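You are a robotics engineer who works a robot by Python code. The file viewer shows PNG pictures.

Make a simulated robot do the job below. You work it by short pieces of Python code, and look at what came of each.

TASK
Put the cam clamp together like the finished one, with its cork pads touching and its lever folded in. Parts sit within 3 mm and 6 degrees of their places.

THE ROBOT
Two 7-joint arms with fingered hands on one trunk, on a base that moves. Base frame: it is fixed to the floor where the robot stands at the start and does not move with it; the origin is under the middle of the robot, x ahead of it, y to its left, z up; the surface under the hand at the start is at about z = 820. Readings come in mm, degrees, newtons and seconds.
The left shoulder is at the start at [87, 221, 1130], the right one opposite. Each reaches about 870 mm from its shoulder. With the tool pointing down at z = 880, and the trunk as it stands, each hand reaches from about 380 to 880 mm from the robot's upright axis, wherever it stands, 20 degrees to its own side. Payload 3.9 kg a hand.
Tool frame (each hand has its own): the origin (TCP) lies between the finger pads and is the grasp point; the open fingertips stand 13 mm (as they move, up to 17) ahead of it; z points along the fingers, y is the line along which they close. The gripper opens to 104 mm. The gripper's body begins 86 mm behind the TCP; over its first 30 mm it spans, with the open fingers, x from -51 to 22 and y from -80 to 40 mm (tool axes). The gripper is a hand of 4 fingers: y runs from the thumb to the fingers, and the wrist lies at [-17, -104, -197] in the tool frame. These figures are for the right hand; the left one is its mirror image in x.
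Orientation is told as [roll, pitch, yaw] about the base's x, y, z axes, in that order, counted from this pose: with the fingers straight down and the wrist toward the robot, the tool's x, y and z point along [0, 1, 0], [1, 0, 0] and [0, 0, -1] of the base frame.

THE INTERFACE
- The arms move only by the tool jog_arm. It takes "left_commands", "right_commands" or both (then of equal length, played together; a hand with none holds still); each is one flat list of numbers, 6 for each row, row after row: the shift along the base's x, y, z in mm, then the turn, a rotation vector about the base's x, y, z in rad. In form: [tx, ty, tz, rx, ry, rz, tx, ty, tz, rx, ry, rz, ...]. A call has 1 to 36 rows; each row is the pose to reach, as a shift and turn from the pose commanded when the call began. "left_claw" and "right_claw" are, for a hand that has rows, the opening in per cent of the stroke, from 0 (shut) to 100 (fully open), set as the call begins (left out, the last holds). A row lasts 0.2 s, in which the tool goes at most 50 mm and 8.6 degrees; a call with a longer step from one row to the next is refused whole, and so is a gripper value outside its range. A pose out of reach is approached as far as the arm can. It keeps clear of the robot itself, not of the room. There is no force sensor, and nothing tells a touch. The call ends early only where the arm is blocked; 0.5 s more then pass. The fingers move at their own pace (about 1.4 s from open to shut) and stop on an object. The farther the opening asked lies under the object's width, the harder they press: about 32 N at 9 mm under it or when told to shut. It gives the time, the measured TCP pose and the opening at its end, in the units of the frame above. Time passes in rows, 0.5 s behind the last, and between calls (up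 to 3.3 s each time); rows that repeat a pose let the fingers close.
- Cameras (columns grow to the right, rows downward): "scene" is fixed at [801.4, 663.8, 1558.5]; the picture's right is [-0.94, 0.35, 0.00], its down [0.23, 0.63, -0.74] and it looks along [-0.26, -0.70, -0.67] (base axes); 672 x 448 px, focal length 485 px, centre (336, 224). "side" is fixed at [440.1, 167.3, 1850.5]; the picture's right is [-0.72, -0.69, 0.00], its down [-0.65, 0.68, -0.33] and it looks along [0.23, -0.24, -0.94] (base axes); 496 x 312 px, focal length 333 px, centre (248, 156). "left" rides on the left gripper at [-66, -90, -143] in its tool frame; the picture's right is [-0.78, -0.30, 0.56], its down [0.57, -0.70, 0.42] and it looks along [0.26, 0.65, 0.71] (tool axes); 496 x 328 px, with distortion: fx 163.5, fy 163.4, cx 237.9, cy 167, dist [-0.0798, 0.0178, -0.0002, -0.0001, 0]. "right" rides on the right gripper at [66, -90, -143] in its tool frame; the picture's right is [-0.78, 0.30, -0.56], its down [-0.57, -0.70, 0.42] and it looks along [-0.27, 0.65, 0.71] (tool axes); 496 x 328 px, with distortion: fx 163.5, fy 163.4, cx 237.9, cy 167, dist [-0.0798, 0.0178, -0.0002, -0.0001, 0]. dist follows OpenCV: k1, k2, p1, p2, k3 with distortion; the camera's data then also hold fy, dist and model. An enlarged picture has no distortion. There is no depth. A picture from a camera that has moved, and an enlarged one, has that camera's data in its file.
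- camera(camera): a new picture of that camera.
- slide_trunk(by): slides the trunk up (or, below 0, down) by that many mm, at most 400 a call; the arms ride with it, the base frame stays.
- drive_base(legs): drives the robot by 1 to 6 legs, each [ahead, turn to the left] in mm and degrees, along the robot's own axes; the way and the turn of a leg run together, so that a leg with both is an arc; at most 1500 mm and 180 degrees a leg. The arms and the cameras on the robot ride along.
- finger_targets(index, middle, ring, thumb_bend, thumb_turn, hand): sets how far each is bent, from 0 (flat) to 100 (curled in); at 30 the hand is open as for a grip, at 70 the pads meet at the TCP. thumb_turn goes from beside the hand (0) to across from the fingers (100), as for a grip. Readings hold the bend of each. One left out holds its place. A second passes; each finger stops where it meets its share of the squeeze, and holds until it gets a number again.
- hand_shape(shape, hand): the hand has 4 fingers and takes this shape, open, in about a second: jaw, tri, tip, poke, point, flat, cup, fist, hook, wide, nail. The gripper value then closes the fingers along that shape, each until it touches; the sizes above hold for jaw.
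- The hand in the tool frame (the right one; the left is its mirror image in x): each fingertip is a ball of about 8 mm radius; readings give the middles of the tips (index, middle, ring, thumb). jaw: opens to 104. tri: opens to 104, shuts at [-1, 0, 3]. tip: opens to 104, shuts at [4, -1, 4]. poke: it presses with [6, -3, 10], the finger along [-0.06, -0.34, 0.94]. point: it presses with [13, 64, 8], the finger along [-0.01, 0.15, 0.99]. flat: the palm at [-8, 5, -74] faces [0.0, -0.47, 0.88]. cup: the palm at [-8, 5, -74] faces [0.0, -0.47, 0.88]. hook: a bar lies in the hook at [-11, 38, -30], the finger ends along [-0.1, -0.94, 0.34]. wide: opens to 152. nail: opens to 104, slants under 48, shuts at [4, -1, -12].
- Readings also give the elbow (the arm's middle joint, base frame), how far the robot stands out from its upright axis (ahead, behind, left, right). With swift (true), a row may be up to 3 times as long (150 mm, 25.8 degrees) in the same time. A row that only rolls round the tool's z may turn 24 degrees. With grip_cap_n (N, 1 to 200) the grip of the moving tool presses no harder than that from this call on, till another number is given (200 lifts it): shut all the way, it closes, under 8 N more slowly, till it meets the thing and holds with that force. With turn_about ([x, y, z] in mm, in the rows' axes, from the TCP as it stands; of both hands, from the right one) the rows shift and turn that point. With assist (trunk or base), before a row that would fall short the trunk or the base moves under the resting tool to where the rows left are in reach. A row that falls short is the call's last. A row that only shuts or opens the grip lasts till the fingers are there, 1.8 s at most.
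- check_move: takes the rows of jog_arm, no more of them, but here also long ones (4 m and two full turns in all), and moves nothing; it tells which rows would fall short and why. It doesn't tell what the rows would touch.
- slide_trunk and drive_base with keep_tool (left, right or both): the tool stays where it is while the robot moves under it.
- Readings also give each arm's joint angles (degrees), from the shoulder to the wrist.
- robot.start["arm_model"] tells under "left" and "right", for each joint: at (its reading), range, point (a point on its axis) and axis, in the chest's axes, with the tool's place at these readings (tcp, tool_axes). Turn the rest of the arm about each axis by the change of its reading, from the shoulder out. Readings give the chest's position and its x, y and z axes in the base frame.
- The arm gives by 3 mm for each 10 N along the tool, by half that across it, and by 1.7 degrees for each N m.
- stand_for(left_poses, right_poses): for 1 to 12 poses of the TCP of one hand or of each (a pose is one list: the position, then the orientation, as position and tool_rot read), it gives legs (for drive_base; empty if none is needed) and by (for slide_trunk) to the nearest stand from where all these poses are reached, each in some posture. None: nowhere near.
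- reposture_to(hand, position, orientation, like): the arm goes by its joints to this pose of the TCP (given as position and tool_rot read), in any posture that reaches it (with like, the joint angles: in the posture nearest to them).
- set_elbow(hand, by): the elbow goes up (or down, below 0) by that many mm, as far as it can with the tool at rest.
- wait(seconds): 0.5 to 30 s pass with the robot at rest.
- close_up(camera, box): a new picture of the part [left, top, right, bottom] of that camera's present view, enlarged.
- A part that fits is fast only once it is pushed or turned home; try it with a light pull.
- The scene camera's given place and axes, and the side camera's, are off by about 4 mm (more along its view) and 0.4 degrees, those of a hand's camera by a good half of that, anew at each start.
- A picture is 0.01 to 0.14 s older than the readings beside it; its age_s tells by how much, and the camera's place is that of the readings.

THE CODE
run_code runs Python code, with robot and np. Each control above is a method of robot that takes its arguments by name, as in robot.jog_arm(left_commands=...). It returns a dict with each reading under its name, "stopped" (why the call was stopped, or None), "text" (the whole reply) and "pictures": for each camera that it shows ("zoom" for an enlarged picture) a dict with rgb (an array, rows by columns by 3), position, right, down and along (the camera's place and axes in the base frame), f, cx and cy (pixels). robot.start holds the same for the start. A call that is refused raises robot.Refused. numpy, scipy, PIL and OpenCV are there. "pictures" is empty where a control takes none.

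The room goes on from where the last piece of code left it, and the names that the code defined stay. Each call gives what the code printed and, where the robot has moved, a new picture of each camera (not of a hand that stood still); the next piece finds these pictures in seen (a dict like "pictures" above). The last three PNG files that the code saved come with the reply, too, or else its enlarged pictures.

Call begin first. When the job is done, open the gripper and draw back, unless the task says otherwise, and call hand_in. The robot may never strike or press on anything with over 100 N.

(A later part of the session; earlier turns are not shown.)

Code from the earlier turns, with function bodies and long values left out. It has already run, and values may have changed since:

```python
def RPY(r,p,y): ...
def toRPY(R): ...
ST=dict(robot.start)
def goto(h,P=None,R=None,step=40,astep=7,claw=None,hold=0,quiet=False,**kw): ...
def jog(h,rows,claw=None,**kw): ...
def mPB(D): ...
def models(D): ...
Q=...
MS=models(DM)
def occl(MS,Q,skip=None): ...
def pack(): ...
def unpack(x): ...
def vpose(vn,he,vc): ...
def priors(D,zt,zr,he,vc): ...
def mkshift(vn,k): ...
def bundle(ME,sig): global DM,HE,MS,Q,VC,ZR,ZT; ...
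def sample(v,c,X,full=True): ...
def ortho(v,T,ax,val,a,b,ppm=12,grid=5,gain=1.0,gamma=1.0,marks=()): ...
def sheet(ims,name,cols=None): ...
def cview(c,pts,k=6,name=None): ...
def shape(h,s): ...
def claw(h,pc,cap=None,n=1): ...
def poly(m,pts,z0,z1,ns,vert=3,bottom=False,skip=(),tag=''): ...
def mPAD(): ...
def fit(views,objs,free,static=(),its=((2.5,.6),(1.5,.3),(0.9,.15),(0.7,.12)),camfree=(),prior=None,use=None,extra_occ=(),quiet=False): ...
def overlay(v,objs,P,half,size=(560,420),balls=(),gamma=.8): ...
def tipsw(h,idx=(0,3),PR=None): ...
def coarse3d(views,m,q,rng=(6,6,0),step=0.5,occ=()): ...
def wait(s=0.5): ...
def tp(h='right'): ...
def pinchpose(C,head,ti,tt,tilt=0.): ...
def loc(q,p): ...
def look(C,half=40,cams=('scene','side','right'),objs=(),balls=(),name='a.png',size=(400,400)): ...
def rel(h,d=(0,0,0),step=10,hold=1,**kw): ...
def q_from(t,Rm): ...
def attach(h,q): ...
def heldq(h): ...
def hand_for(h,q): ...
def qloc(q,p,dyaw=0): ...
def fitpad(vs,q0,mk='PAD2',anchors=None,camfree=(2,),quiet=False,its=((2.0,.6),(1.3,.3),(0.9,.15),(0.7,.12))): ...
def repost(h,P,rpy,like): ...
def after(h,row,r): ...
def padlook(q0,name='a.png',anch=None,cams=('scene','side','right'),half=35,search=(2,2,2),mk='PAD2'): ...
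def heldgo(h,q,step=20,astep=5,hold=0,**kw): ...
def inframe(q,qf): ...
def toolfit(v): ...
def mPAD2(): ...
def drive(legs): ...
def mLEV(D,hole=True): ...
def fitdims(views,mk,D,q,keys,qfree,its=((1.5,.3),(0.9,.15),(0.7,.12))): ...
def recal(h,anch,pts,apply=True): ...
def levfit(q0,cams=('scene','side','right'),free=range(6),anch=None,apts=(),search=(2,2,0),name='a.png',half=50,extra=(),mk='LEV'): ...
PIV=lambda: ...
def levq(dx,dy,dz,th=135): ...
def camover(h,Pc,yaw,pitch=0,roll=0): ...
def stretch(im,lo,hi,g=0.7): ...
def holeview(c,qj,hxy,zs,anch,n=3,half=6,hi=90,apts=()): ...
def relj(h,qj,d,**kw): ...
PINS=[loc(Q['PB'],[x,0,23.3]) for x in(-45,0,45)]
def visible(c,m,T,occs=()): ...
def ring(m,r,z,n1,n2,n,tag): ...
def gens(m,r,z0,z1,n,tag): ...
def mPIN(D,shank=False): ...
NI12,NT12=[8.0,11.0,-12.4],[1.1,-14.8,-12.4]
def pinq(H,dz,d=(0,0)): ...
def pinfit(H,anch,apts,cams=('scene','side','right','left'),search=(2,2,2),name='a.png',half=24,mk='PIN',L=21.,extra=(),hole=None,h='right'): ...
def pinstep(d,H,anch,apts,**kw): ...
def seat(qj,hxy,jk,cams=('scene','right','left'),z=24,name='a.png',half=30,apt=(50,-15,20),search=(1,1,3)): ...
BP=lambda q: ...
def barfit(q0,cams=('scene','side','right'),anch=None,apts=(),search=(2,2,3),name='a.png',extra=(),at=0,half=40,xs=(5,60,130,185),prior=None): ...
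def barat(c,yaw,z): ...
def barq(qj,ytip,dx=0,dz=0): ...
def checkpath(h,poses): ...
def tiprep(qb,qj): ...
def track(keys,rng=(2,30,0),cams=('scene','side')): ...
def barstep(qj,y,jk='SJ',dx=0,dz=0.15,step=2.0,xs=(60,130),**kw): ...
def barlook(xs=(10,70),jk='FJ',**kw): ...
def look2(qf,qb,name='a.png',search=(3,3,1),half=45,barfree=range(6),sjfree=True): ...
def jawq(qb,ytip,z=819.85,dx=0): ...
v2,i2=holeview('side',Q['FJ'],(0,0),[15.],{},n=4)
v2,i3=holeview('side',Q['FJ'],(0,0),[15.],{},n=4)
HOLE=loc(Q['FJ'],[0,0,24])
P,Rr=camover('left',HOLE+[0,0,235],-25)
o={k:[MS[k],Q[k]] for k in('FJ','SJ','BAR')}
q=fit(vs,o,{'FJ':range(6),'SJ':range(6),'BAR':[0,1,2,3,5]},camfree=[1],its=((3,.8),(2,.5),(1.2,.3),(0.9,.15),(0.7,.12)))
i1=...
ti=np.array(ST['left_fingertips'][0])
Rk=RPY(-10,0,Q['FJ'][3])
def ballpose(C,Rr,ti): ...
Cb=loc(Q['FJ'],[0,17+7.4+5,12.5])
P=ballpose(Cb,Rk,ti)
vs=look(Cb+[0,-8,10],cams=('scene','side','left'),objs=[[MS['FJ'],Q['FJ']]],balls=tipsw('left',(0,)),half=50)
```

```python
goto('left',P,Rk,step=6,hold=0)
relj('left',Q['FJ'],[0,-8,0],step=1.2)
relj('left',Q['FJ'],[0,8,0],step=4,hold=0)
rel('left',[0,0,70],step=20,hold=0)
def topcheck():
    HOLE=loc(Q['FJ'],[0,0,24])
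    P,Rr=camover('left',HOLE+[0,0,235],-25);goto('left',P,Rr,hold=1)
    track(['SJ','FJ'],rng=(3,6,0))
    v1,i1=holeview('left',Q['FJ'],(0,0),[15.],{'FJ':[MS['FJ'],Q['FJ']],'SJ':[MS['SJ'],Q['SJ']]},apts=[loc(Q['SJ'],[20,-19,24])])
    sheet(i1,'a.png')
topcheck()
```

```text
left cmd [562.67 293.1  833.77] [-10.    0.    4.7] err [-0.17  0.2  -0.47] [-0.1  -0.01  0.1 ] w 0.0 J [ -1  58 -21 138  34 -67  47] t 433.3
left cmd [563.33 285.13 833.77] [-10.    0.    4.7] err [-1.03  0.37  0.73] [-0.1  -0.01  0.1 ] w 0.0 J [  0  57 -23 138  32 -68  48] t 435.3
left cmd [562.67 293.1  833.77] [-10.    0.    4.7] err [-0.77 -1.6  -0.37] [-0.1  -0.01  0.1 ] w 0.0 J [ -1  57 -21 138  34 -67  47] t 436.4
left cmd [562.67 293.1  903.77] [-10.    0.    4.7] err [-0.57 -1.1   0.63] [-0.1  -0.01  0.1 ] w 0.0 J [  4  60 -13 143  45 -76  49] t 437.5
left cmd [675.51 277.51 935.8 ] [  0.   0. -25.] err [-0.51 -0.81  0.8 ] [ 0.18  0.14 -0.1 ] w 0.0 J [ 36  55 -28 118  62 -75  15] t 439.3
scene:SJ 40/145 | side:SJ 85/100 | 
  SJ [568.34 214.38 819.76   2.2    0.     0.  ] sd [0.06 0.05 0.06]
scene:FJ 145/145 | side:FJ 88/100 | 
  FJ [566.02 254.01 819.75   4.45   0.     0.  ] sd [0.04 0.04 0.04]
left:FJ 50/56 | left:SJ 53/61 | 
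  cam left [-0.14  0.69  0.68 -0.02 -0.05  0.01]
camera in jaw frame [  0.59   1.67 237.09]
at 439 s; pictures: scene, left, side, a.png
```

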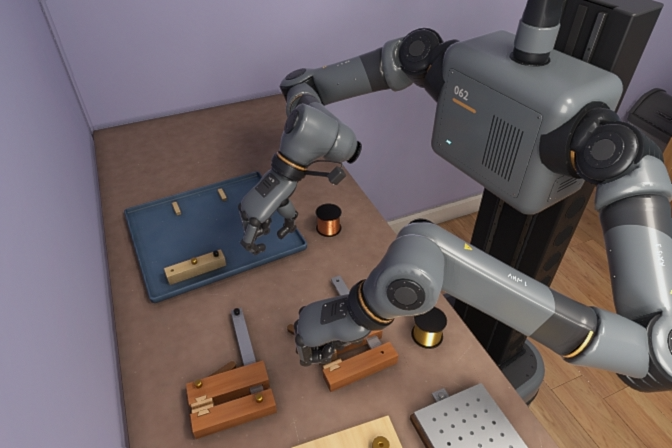

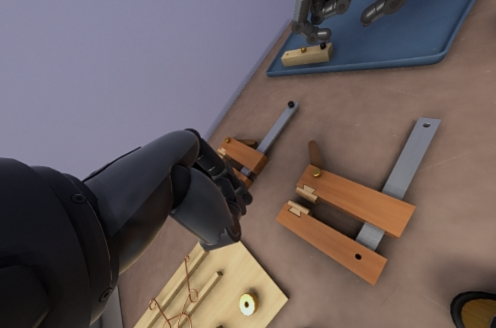

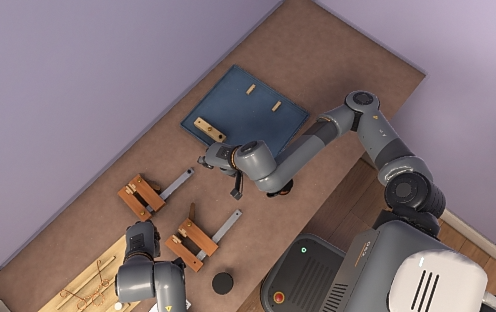

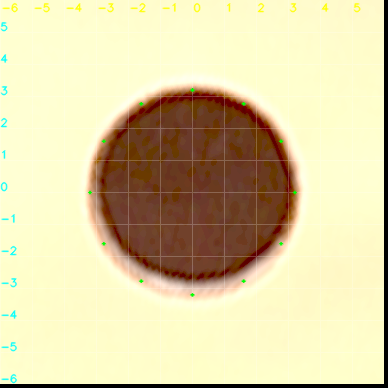

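```python
goto('left',[590,500,960],RPY(0,0,-55))
jog('right',[[0]*6],claw=21);wait(1.0);tp()
vs=[cview(c,[PINS[1]]) for c in('scene','side')]
Q['PB']=fit(vs,{'PB':[MS['PB'],Q['PB']]},{'PB':[0,1,3]})['PB']
QP=[np.r_[loc(Q['PB'],[x,0,0])[:2],848.3,0,0,0] for x in(-45,0,45)]
qq=fit(vs,{'a':[MS['HEAD'],QP[0]],'b':[MS['HEAD'],QP[1]]},{'a':[0,1],'b':[0,1]});QP[0]=qq['a'];QP[1]=qq['b']
def hoverpin(i,head=50):
    C=np.r_[QP[i][:2],847.5+9.0]
    P,Rr=pinchpose(C,head,NI12,NT12)
    goto('right',P+[0,0,40],Rr,step=25)
    goto('right',P+[0,0,12],Rr,step=8)
    goto('right',P+[0,0,3],Rr,step=4,hold=1)
    vs=[cview('scene',[C]),cview('side',[C]),cview('right',[C,loc(Q['PB'],[-55,0,15]),loc(Q['PB'],[50,0,20])])]
    fit(vs[2:],{'PB':[MS['PB'],Q['PB']],'p':[MS['HEAD'],QP[i]]},{},camfree=[0],its=((3.5,.8),(2,.5),(1.2,.2),(0.7,.12)));PR=toolfit(vs[2])
    sheet([overlay(v,[[MS['HEAD'],QP[i]]],C,28,(400,400),tipsw('right'),gamma=.6) for v in vs],'a.png');return C,P,Rr,PR
C,P,Rr,PR=hoverpin(1)
```

```text
left cmd [590. 500. 960.] [  0.   0. -55.] err [-1.4  2.4 -0.1] [-0.33 -0.23 -0.2 ] w 0.0 J [ 25  70  -1  94 103 -90 -49] t 440.9
443.0 22.7 [  9.2  17.8 -12. ] [  0.9 -19.9 -13.2] 23.0 [72.0, 93.0, 95.0, 50.0, 100.0]
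scene:PB 98/102 | side:PB 101/114 | 
  PB [831.88 -66.63 824.23   6.32   0.     0.  ] sd [0.04 0.03 0.05]
scene:a 33/40 | scene:b 35/40 | side:a 20/40 | side:b 35/40 | 
  a [787.21 -71.81 848.3    0.     0.     0.  ] sd [0.07 0.07]
  b [831.94 -66.69 848.3    0.     0.     0.  ] sd [0.05 0.06]
right cmd [835.85 -69.63 884.1 ] [ 0.    0.   35.03] err [1.45 0.33 0.9 ] [ 0.16  0.11 -0.33] w 22.7 J [ 43  60 -42 101  59 -61  23] t 445.0
right cmd [835.85 -69.63 856.1 ] [ 0.    0.   35.03] err [ 0.65 -0.17 -0.3 ] [ 0.16  0.11 -0.33] w 22.7 J [ 41  58 -43 100  56 -58  23] t 446.1
right cmd [835.85 -69.63 847.1 ] [ 0.    0.   35.03] err [ 0.95  0.63 -0.1 ] [ 0.11  0.2  -0.43] w 22.7 J [ 41  58 -44  99  56 -57  24] t 447.1
right:PB 59/83 | right:p 33/40 | 
  cam right [ 0.66  0.71  0.04 -0.05  0.04 -0.02]
right tool by camera - cmd [ 0.21 -0.07 -0.28] [ 0.09 -0.05 -0.37]
at 447 s; pictures: scene, right, left, side, a.png
```

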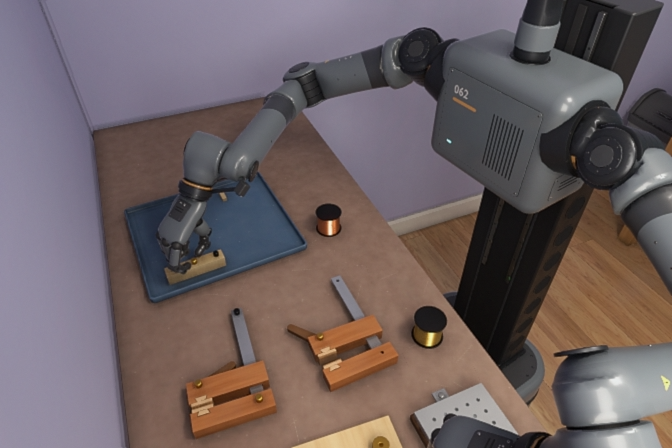

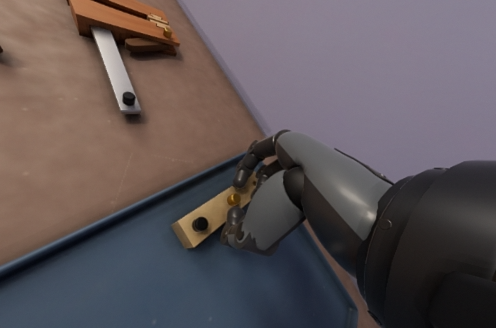

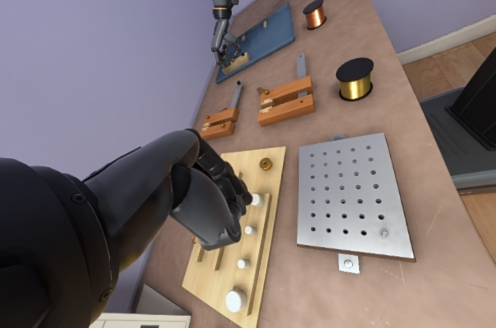

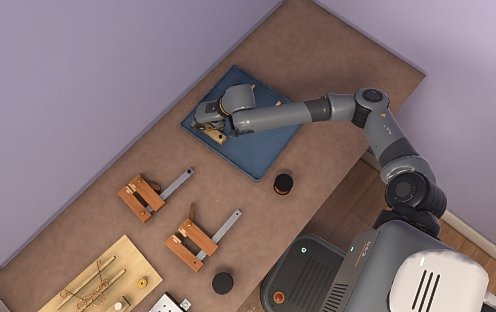

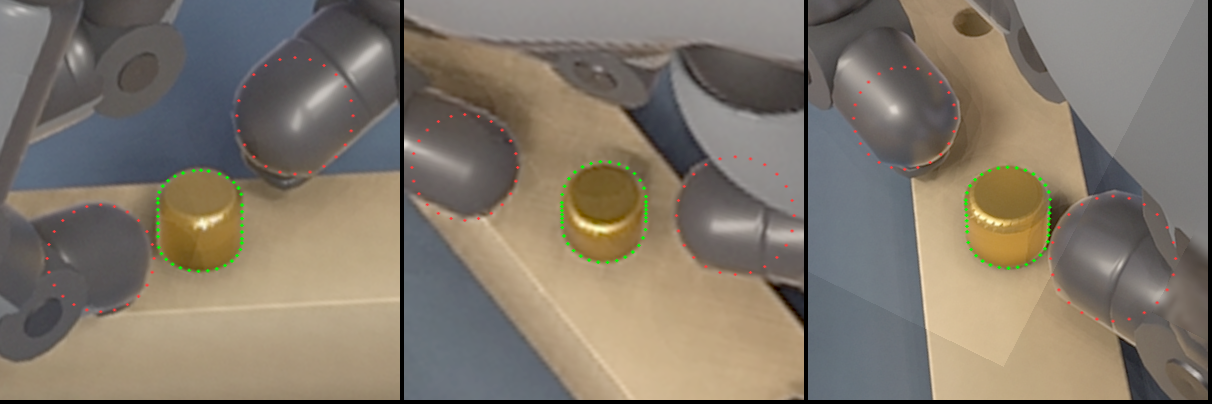

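```python
goto('right',P+[0.6,0.6,-0.1],Rr,step=1.5,hold=1)
claw('right',0,cap=5);wait(1.0);tp()
attach('right',QP[1])
rel('right',[0,0,6],step=2);tp()
v2=look(C,half=25,objs=[[MS['HEAD'],heldq('right')],[MS['PB'],Q['PB']]],name='b.png')
assert ST['right_grip_width']>3
rel('right',[0,0,26],step=2.5);tp()
q,vs=pinfit(QP[1][:3],{'PB':[MS['PB'],Q['PB']]},[],cams=('scene','side','right'),extra={'PB':[0,1,3]})
```

```text
right cmd [836.45 -69.03 844.  ] [ 0.    0.   35.03] err [-0.85  0.13  1.  ] [ 0.11  0.2  -0.43] w 22.7 J [ 41  58 -44  99  55 -57  24] t 448.0
right nail claw 0 w 8.3 bend [75.0, 96.0, 98.0, 50.0, 100.0] tips [[8.5, 8.9, -11.5], [-11.8, -2.4, -51.5], [-29.8, -7.1, -57.4], [-0.4, -15.7, -14.4]]
450.5 7.4 [  8.5   8.9 -11.5] [  0.7 -15.4 -12.8] 10.0 [75.0, 97.0, 98.0, 50.0, 100.0]
right cmd [836.45 -69.03 850.  ] [ 0.    0.   35.03] err [-1.15 -0.37  0.7 ] [ 0.16  0.11 -0.33] w 5.3 J [ 41  58 -44 100  56 -57  24] t 451.5
451.5 5.3 [  8.6   7.6 -11.2] [  0.7 -15.4 -12.8] 8.8 [75.0, 98.0, 100.0, 50.0, 100.0]
right cmd [836.45 -69.03 876.  ] [ 0.    0.   35.03] err [ 0.25  1.13 -0.5 ] [ 0.16  0.11 -0.43] w 5.5 J [ 43  59 -42 101  58 -60  24] t 454.1
454.1 5.5 [  8.6   7.6 -11.2] [  0.7 -15.4 -12.8] 8.8 [75.0, 99.0, 100.0, 50.0, 100.0]
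scene:p 43/74 | scene:PB 100/102 | side:p 47/62 | side:PB 86/111 | right:p 54/74 | right:PB 33/45 | 
  p [832.26 -67.79 878.79   0.     1.33   1.84] sd [0.06 0.07 0.13 0.25 0.24]
  PB [831.88 -66.65 824.23   6.36   0.     0.  ] sd [0.04 0.03 0.05]
  cam right [ 0.08 -0.27  0.36 -0.02 -0.01  0.06]
tip - hole [-0.36 -0.6   9.51] head - hole [ 0.31 -1.09 30.49]
at 454 s; pictures: scene, right, side, b.png, a.png
```

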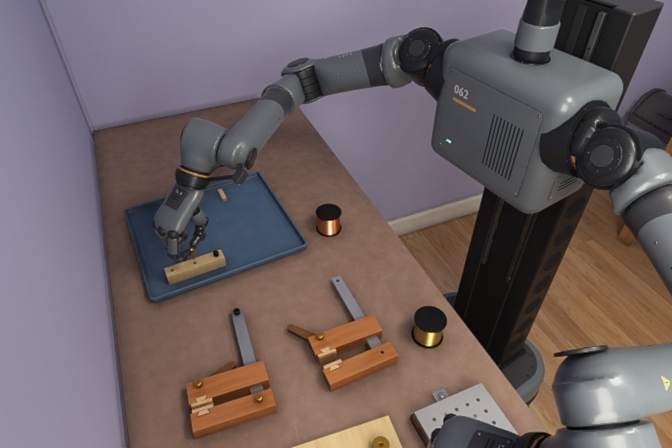

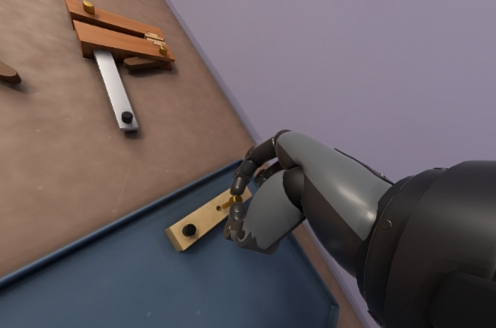

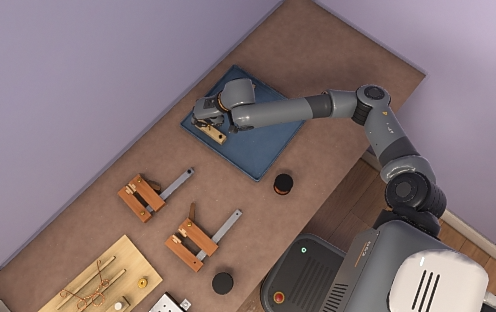

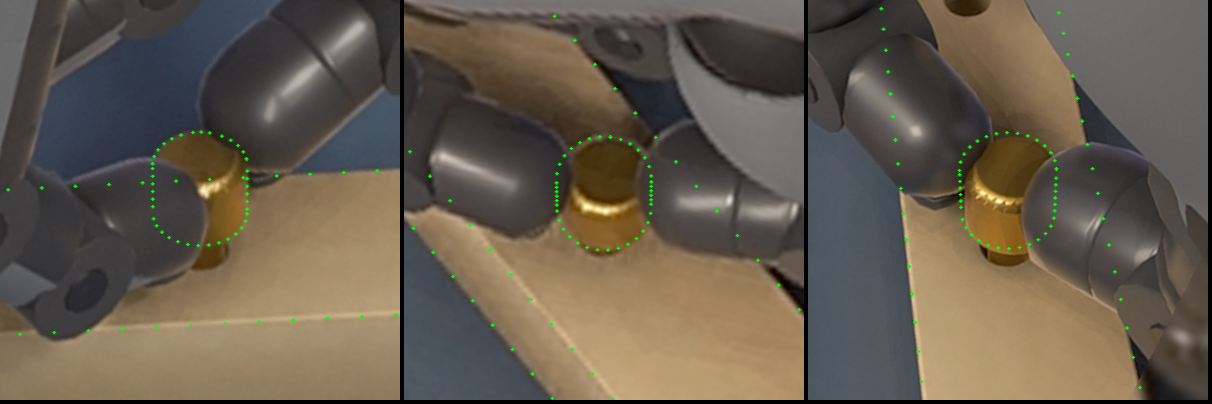

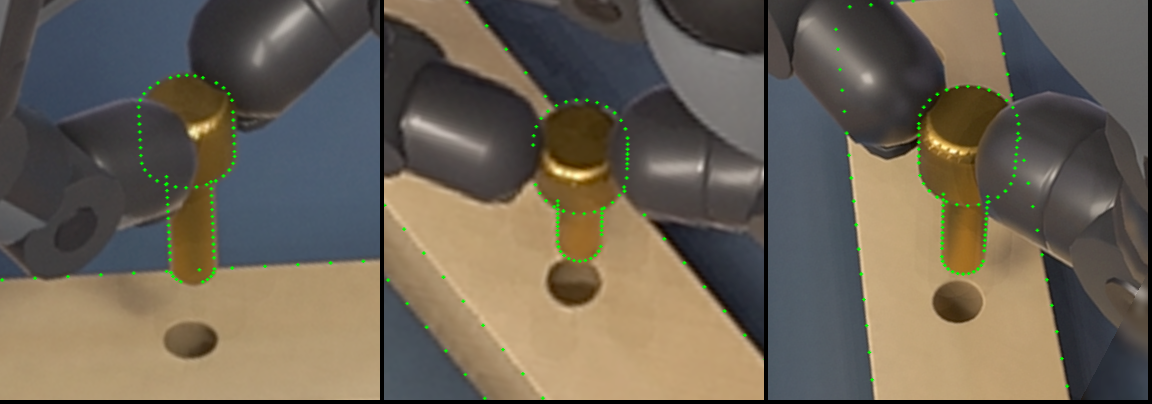

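```python
attach('right',q['p']);Q['PB']=q['PB']
def pinq(H,dz,d=(0,0),yaw=0): return np.r_[H[0]+d[0],H[1]+d[1],H[2]+0.8+dz,yaw,0,0]
rel('right',[0,0,10],step=8,hold=0)
HOLE=loc(Q['FJ'],[0,0,24])
assert checkpath('right',[hand_for('right',pinq(HOLE,dz,yaw=50)) for dz in (48,27,0)])
heldgo('right',pinq(HOLE,48,yaw=50),step=20);tp()
heldgo('right',pinq(HOLE,27,yaw=50),step=5,hold=1);tp();print(ST['right_elbow'])
AN={'FJ':[MS['FJ'],Q['FJ']]};AP=[loc(Q['FJ'],[50,0,20])]
q,vs=pinfit(HOLE,AN,AP)
```

```text
right cmd [836.45 -69.03 886.  ] [ 0.    0.   35.03] err [0.15 0.23 0.7 ] [ 0.16  0.11 -0.43] w 5.5 J [ 43  60 -42 102  59 -61  24] t 455.0
every row is in reach
right fingertips at the last pose, as now bent (base frame): [[562.0, 265.0, 853.0], [579.0, 252.0, 897.0], [597.0, 249.0, 905.0], [568.0, 242.0, 855.0]]
right cmd [569.78 256.45 889.92] [-2.15 -0.74 85.04] err [-1.18  1.95  0.98] [ 0.26 -0.08 -0.14] w 5.8 J [ 60  26 -63 110  54 -66  17] t 459.9
459.9 5.8 [  8.3   7.2 -12. ] [  0.9 -14.7 -13. ] 7.5 [75.0, 100.0, 100.0, 50.0, 100.0]
right cmd [569.78 256.45 868.92] [-2.15 -0.74 85.04] err [-2.28  0.35  1.78] [ 0.36 -0.09 -0.14] w 5.8 J [ 58  26 -64 110  52 -64  16] t 461.1
461.1 5.8 [  8.3   7.2 -12. ] [  0.9 -14.7 -13. ] 7.5 [75.0, 100.0, 100.0, 50.0, 100.0]
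[542.5, -196.4, 1006.0]
scene:p 26/71 | scene:FJ 112/143 | side:FJ 48/95 | right:p 25/74 | right:FJ 70/140 | left:p 31/71 | left:FJ 136/145 | 
  p [569.24 252.59 869.52  50.    -2.48  -1.42] sd [0.07 0.11 0.15 0.37 0.5 ]
  cam right [ 0.61 -0.09  1.12 -0.02  0.08 -0.03]
  cam left [-0.46 -0.9   1.69 -0.03  0.    0.03]
tip - hole [ 4.26 -1.6   4.79] head - hole [ 3.23 -1.42 25.77]
at 461 s; pictures: scene, right, side, a.png
```

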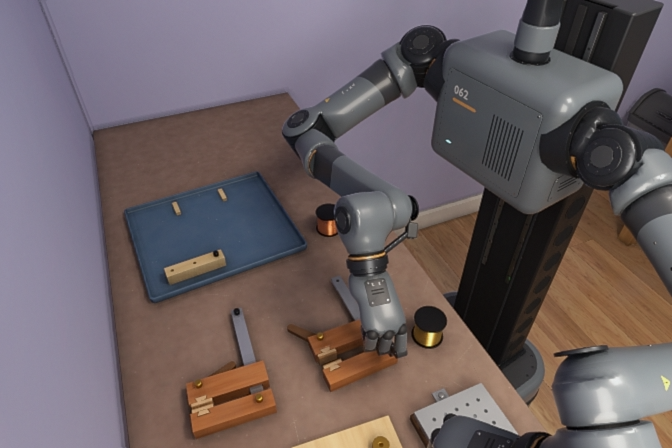

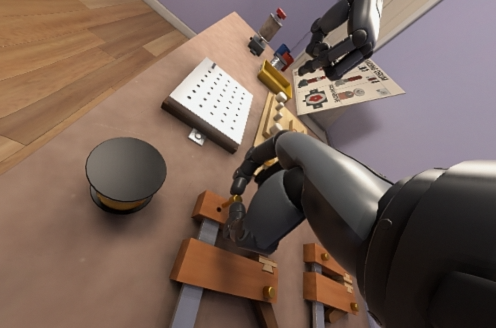

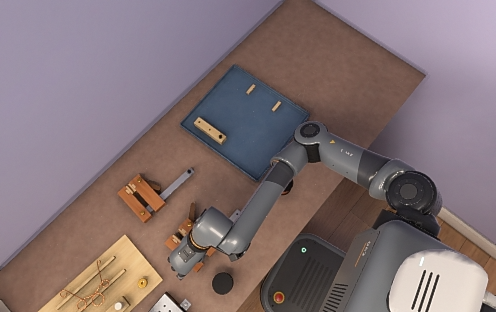

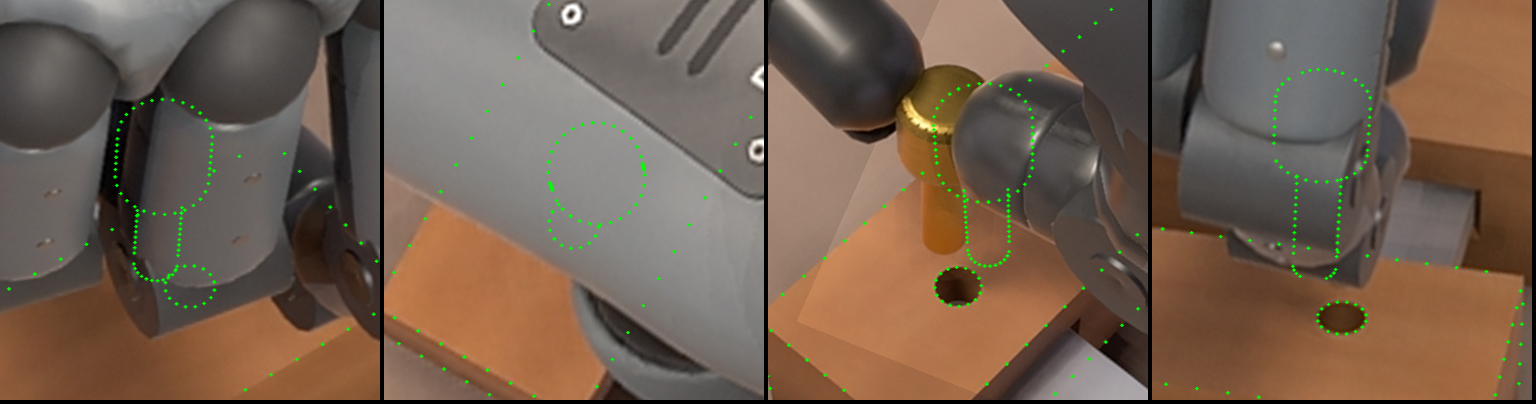

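```python
import inspect
from PIL import Image
r=robot.camera(camera='scene');Image.fromarray(r['pictures']['scene']['rgb']).save('s.png')
r=robot.camera(camera='side');Image.fromarray(r['pictures']['side']['rgb']).resize((992,624)).save('t.png')
print(heldq('right'), HOLE)
vs=look(heldq('right')[:3]+[0,0,-8],half=40,cams=('scene','side','right','left'),objs=[[MS['PIN'],heldq('right')]])
print(ST.keys())
print(ST['right_joints'] if 'right_joints' in ST else '')
```

```text
[566.02 254.01 871.55  50.     0.    -0.  ] [566.02 254.01 843.75]
dict_keys(['stopped', 'text', 'clock', 'left_position', 'left_tool_rot', 'left_grip_width', 'left_shape', 'left_bend', 'left_fingertips', 'left_joint angles', 'left_elbow', 'right_position', 'right_tool_rot', 'right_grip_width', 'right_shape', 'right_bend', 'right_fingertips', 'right_joint angles', 'right_elbow', 'trunk travel left (down, up)', 'robot x, y, heading', 'stands out', 'chest position', 'chest axes', 'pictures', 'arm_model', "left joints allow a turn about the tool's z of", "right joints allow a turn about the tool's z of", 'taken', 'right hand out of reach, approached as far as the arm can'])
at 461 s; pictures: s.png, t.png, a.png
```

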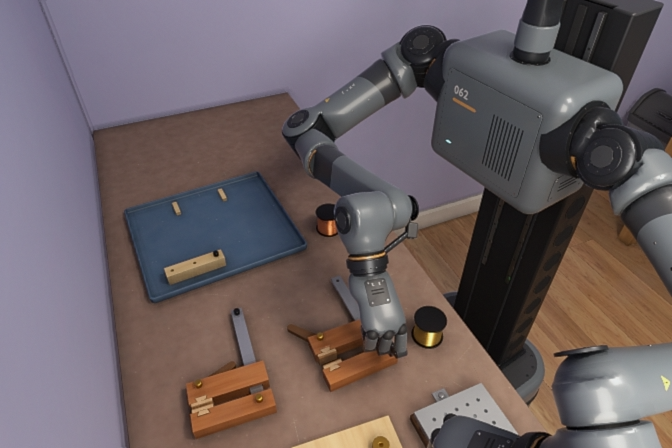

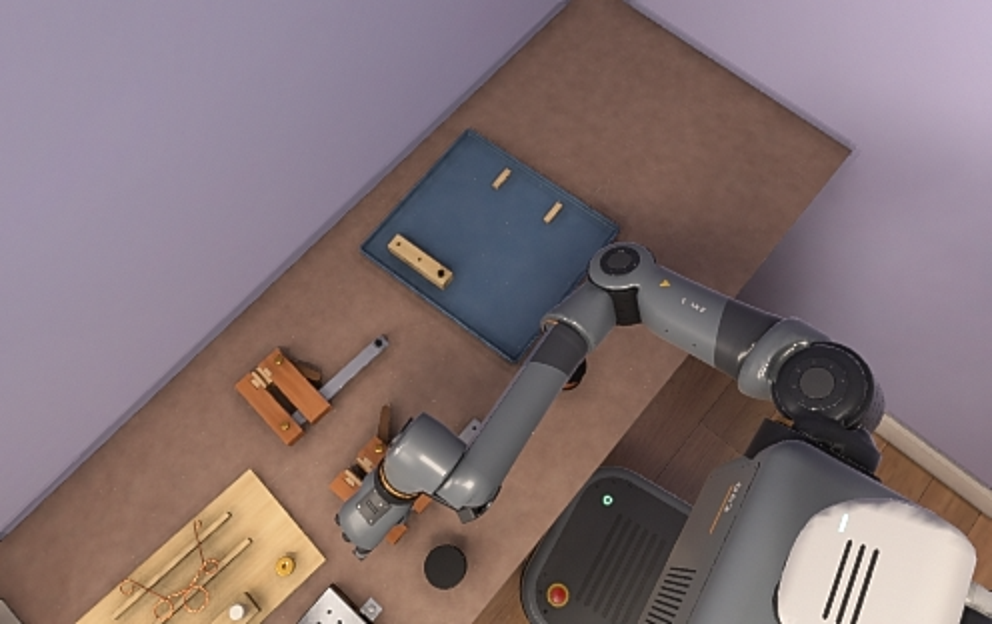

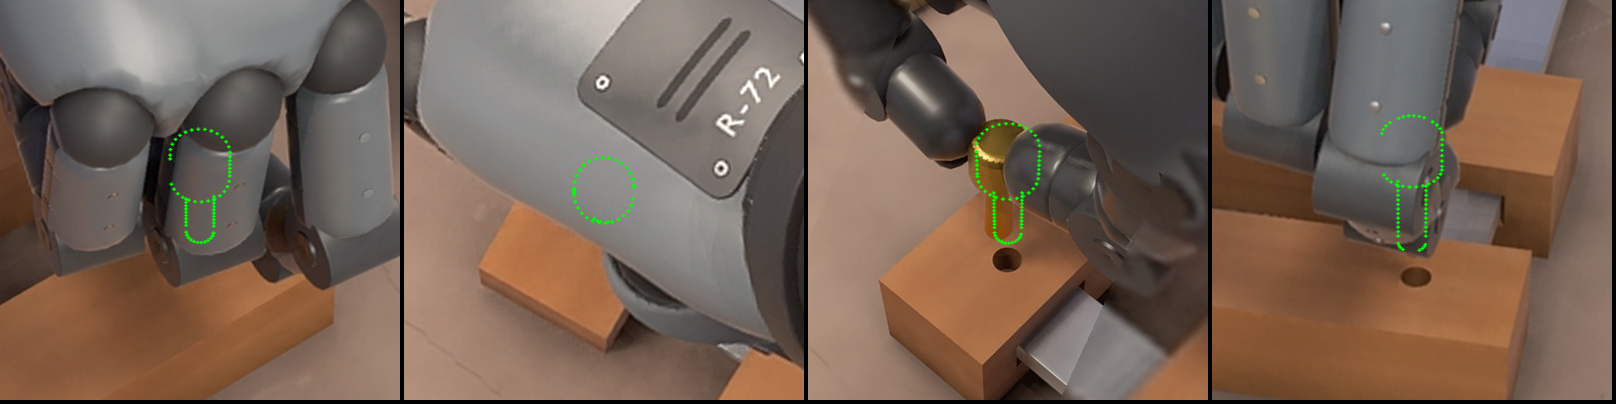

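```python
print(ST['right_joint angles'],ST['left_joint angles'],ST["right joints allow a turn about the tool's z of"])
for yw in (25,0,-20):
    poses=[hand_for('right',pinq(HOLE,40,yaw=50)),hand_for('right',pinq(HOLE,40,yaw=yw)),hand_for('right',pinq(HOLE,0,yaw=yw))]
    print(yw,poses[-1][0],toRPY(poses[-1][1]));checkpath('right',poses)
```

```text
[58.0, 26.1, -64.2, 109.6, 52.3, -63.8, 16.4] [24.7, 69.5, -1.2, 93.9, 102.9, -90.3, -49.1] [90.0, -130.0]
25 [570.45 254.63 841.92] [-2.15 -0.74 60.04]
every row is in reach
right fingertips at the last pose, as now bent (base frame): [[567.0, 266.0, 854.0], [577.0, 248.0, 898.0], [592.0, 236.0, 905.0], [562.0, 243.0, 855.0]]
0 [570.3  252.7  841.92] [-2.15 -0.74 35.04]
every row is in reach
right fingertips at the last pose, as now bent (base frame): [[572.0, 265.0, 854.0], [573.0, 244.0, 898.0], [581.0, 227.0, 905.0], [557.0, 246.0, 855.0]]
-20 [569.59 251.31 841.92] [-2.15 -0.74 15.04]
every row is in reach
right fingertips at the last pose, as now bent (base frame): [[575.0, 262.0, 854.0], [569.0, 242.0, 898.0], [571.0, 223.0, 905.0], [555.0, 249.0, 855.0]]
at 461 s; pictures: scene, side
```

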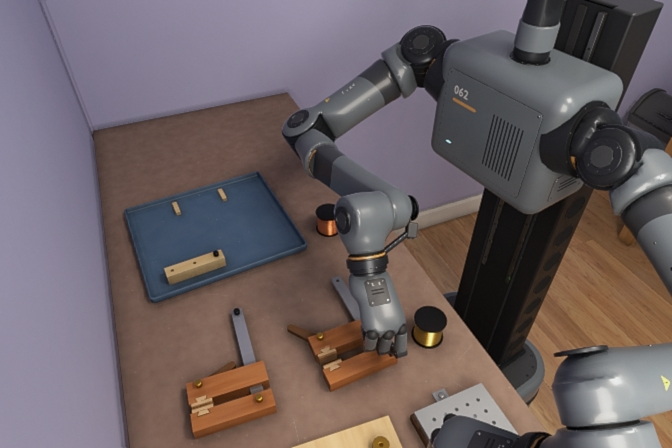

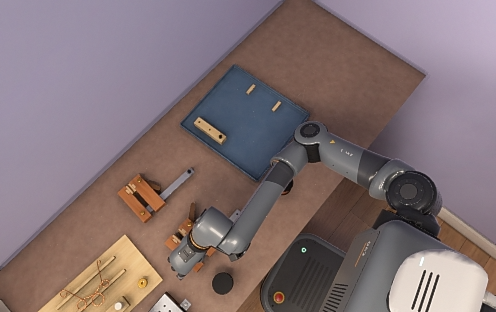

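```python
heldgo('right',pinq(HOLE,40,yaw=50),step=6)
heldgo('right',pinq(HOLE,40,yaw=0),step=10,astep=5)
heldgo('right',pinq(HOLE,28,yaw=0),step=4,hold=1)
print(ST['right_joint angles'],ST['right_grip_width'])
vs=look(heldq('right')[:3]+[0,0,-8],half=35,cams=('scene','side','right','left'),objs=[[MS['PIN'],heldq('right')]])
```

```text
right cmd [569.78 256.45 881.92] [-2.15 -0.74 85.04] err [ 0.62 -0.55  0.48] [ 0.27  0.02 -0.24] w 5.8 J [ 59  26 -63 110  53 -65  17] t 462.0
right cmd [570.3  252.7  881.92] [-2.15 -0.74 35.04] err [-0.    0.8  -0.62] [-0.09 -0.14 -0.14] w 5.8 J [ 56  15 -68 110  23 -92  68] t 464.7
right cmd [570.3  252.7  869.92] [-2.15 -0.74 35.04] err [-0.6  -0.5  -1.12] [-0.25 -0.25 -0.05] w 5.8 J [ 55  16 -69 109  22 -91  69] t 465.6
[55.3, 15.6, -69.2, 109.1, 21.5, -91.0, 68.8] 5.8
at 466 s; pictures: scene, right, side, a.png
```

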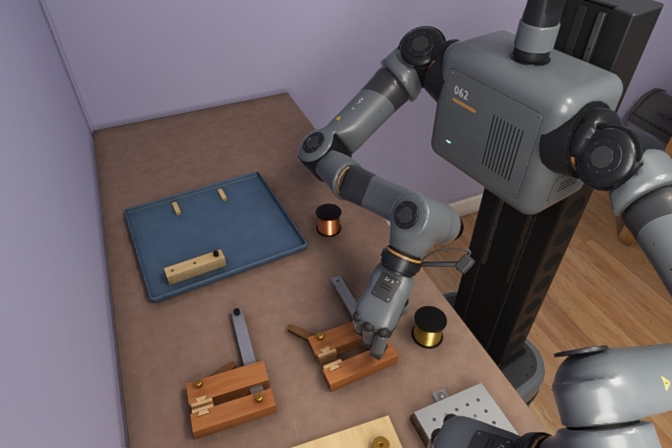

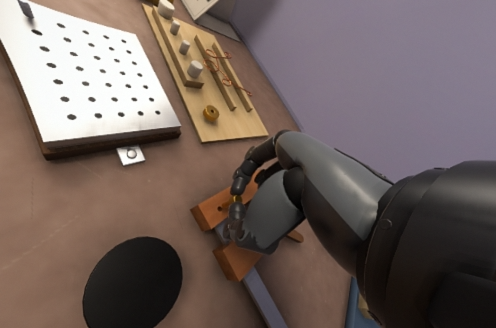

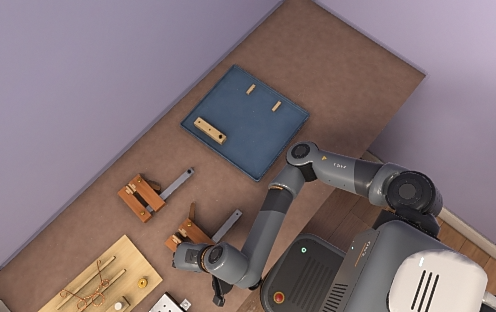

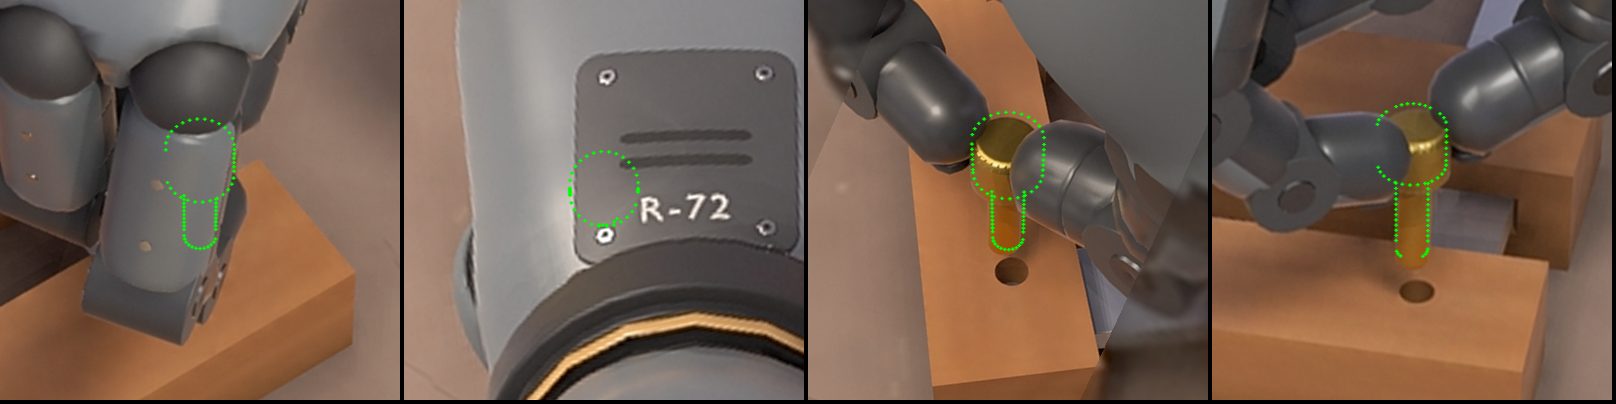

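```python
print(AN.keys(),AP)
q,vs=pinfit(HOLE,AN,AP,cams=('right','left'),search=None,half=30)
print(q['p'],heldq('right'))
sheet([overlay(v,[[MS['PIN'],q['p']],[MS['FJ'],q['FJ']]],HOLE+[0,0,12],36,(700,700)) for v in vs],'b.png')
```

```text
dict_keys(['FJ']) [array([615.87, 257.89, 839.75])]
right:p 50/74 | right:FJ 67/104 | left:p 35/64 | left:FJ 138/145 | 
  p [566.41 255.07 871.66   0.     0.64  -0.81] sd [0.12 0.12 0.15 0.39 0.39]
  cam right [ 0.22 -0.37  2.25  0.03  0.04  0.  ]
  cam left [-0.22 -1.03  1.8  -0.03 -0.04  0.07]
tip - hole [0.69 1.29 6.91] head - hole [ 0.4   1.06 27.91]
[566.41 255.07 871.66   0.     0.64  -0.81] [566.02 254.01 872.55   0.    -0.     0.  ]
at 466 s; pictures: a.png, b.png
```

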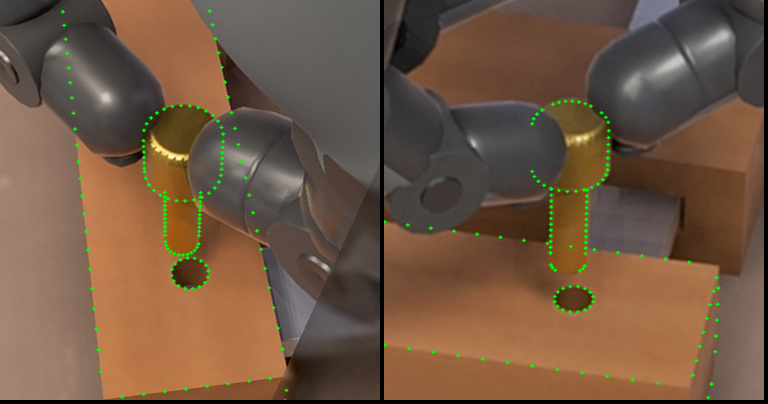

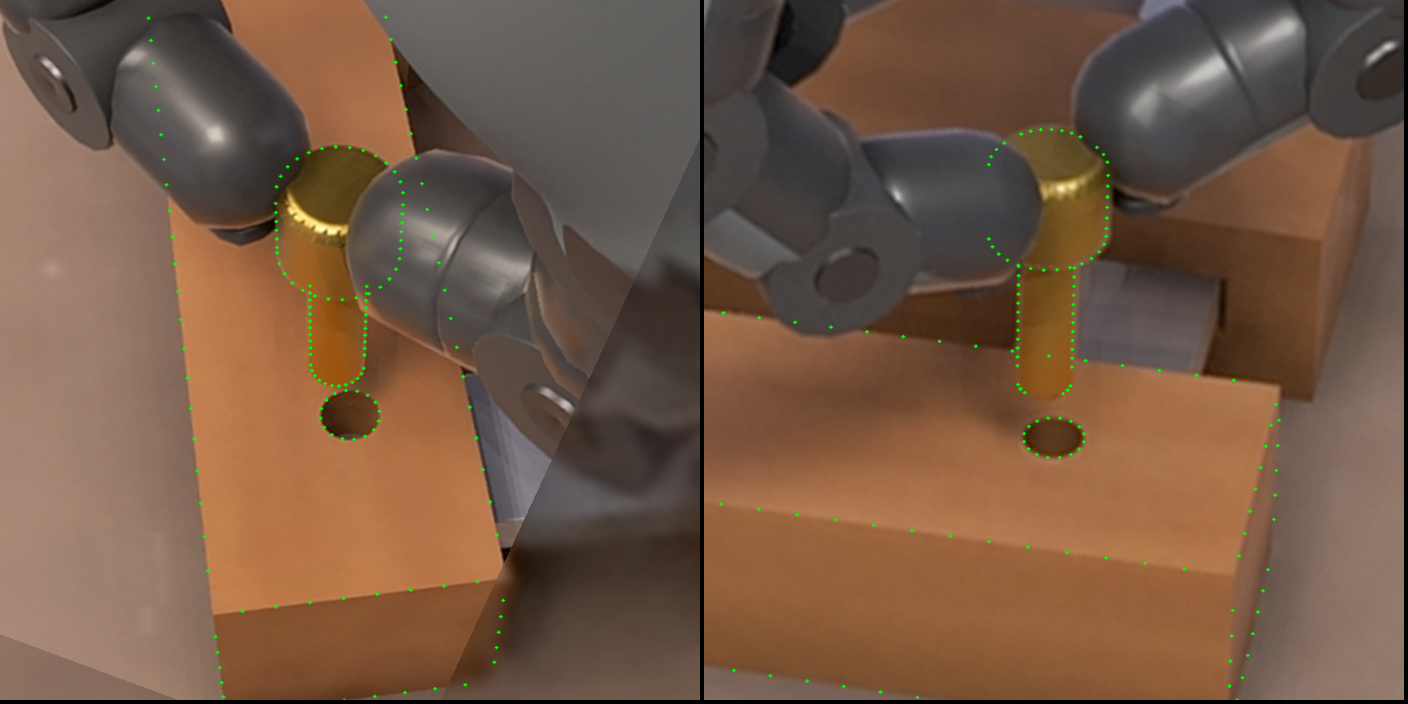

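```python
attach('right',q['p'])
q,s=pinstep([-0.6,-1.2,-4],HOLE,AN,AP,cams=('right','left'),half=26)
```

```text
right:p 51/74 | right:FJ 66/104 | left:p 36/65 | left:FJ 139/145 | 
  p [566.06 253.91 868.59   0.     0.69  -0.4 ] sd [0.12 0.11 0.15 0.37 0.4 ]
  cam right [ 0.3  -0.47 -0.03  0.02  0.02  0.01]
  cam left [-0.26 -0.99  1.73 -0.03 -0.04  0.06]
tip - hole [0.19 0.16 3.84] head - hole [ 0.04 -0.1  24.84]
slip [0.24 0.05 0.93] 5.8
at 467 s; pictures: scene, right, side, a.png
```

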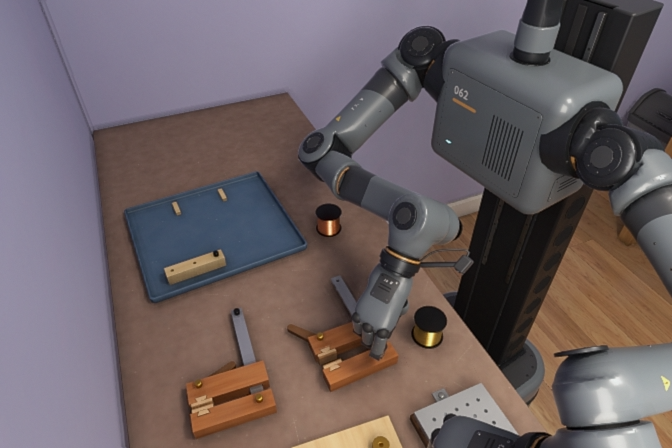

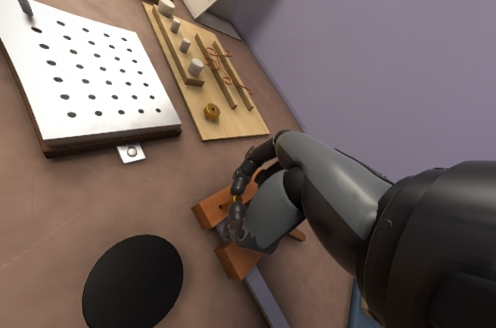

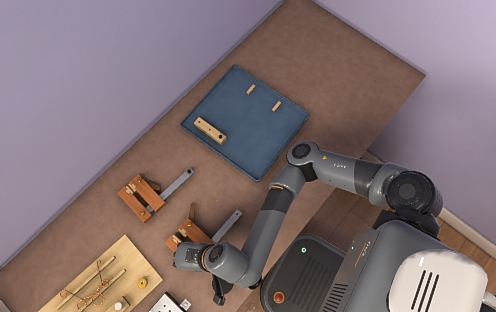

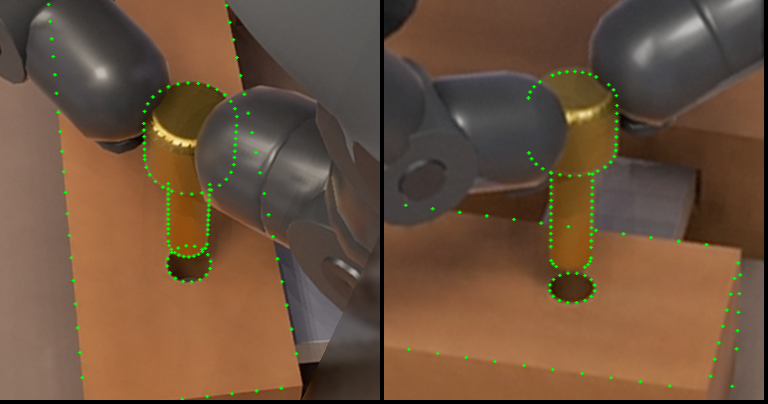

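```python
q,s=pinstep([0,0,-3],HOLE,AN,AP,cams=('right','left'),half=26,name='b.png')
tip=loc(q['p'],[0,0,-21])-HOLE
if np.hypot(*tip[:2])<0.6:
    q,s=pinstep([0,0,-4],HOLE,AN,AP,cams=('right','left'),half=26)
```

```text
right:p 54/74 | right:FJ 65/104 | left:p 41/65 | left:FJ 133/145 | 
  p [566.01 254.36 865.78  -0.     0.84   0.01] sd [0.1  0.1  0.14 0.35 0.35]
  cam right [-0.93  0.02  1.1   0.05 -0.03 -0.  ]
  cam left [-0.34 -0.8   1.86 -0.02 -0.02  0.05]
tip - hole [-0.01  0.65  1.03] head - hole [-0.01  0.35 22.03]
slip [-0.05  0.44  0.18] 5.7
at 467 s; pictures: scene, side, b.png
```

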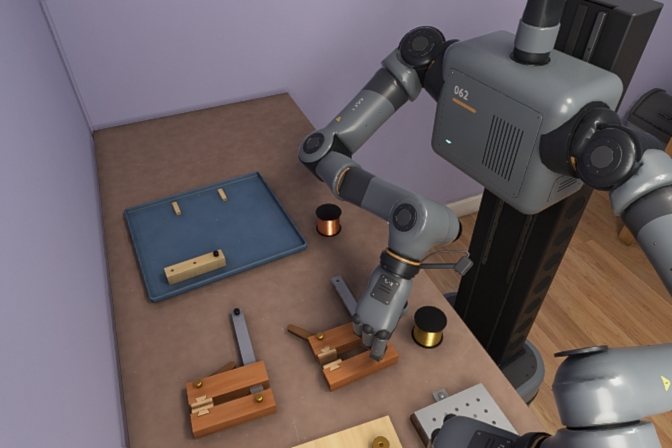

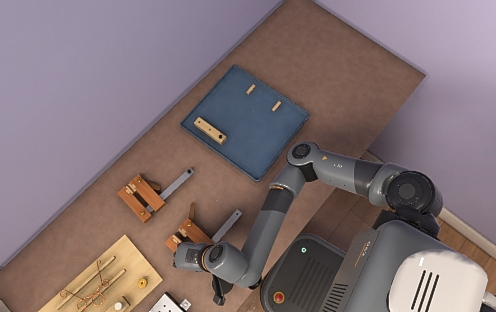

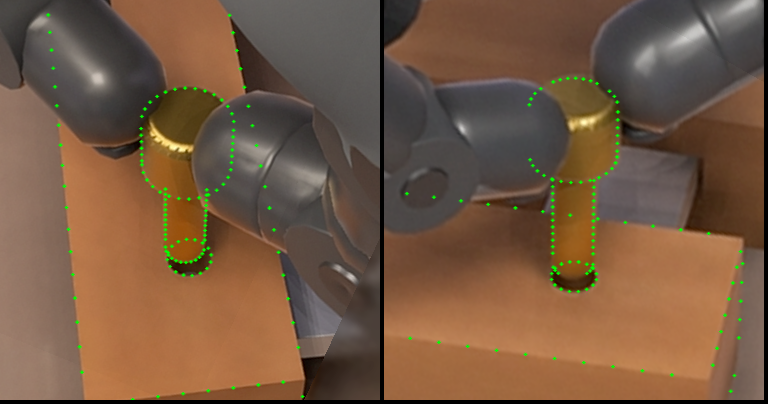

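```python
rel('right',[0,-0.5,0],step=1,hold=1,quiet=True)
q,s=pinstep([0,0,-4.5],HOLE,AN,AP,cams=('right','left'),half=26)
```

```text
right:p 35/60 | right:FJ 66/107 | left:p 29/56 | left:FJ 130/145 | 
  p [565.96 253.72 860.6   -0.     0.85  -1.68] sd [0.1  0.1  0.16 0.51 0.54]
  cam right [-0.32  0.26  1.25 -0.06  0.03  0.1 ]
  cam left [-0.05 -0.62  1.52  0.02 -0.07  0.08]
tip - hole [ 0.56  0.02 -4.14] head - hole [-0.05 -0.29 16.85]
slip [-0.04 -0.14 -0.67] 5.2
at 469 s; pictures: scene, right, side, a.png
```

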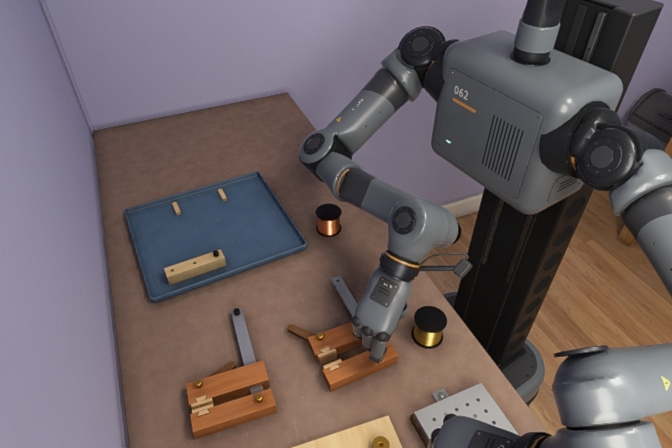

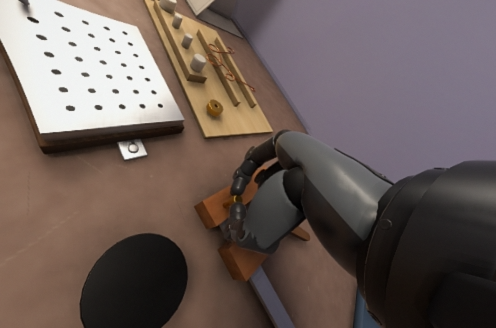

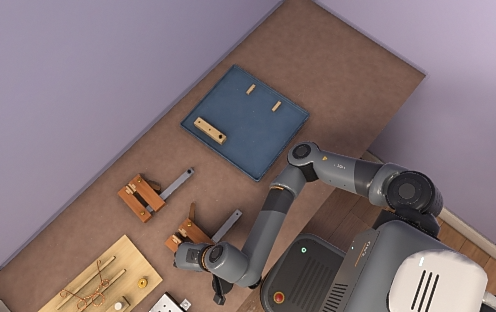

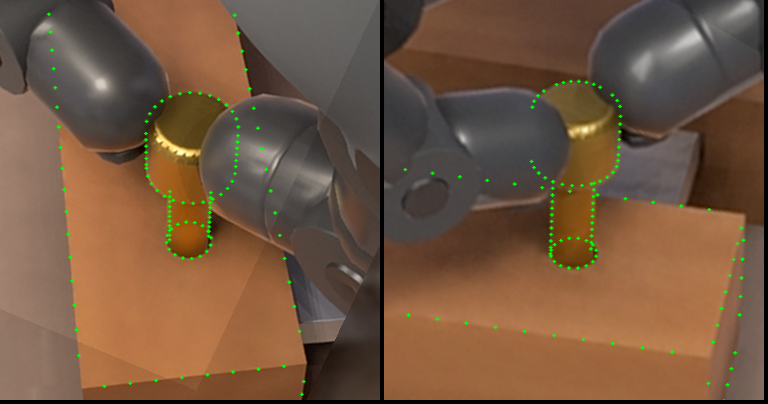

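```python
for i,d in enumerate((4,4)):
    q,s=pinstep([0,0,-d],HOLE,AN,AP,cams=('right','left'),half=26,name='ab'[i]+'.png')
    if s[2]>1.5: break
```

```text
right:p 37/54 | right:FJ 63/107 | left:p 25/50 | left:FJ 125/142 | 
  p [566.15 253.66 856.23  -0.     1.04   0.74] sd [0.1  0.09 0.19 0.6  0.69]
  cam right [ 0.81 -0.43  1.02  0.01  0.06  0.02]
  cam left [-0.21 -0.73  1.57  0.01 -0.04  0.07]
tip - hole [-0.14  0.03 -8.52] head - hole [ 0.13 -0.35 12.48]
slip [ 0.18 -0.06 -0.38] 5.2
right:p 28/47 | right:FJ 68/106 | left:p 21/44 | left:FJ 124/142 | 
  p [566.23 253.79 852.8   -0.     2.71   1.82] sd [0.09 0.09 0.21 0.9  0.84]
  cam right [ 0.34  0.34  1.23  0.04  0.01 -0.04]
  cam left [-0.21 -0.64  1.25 -0.03 -0.   -0.01]
tip - hole [ -0.46   0.78 -11.91] head - hole [ 0.21 -0.22  9.05]
slip [0.08 0.13 0.58] 5.2
at 471 s; pictures: scene, right, side, a.png, b.png
```

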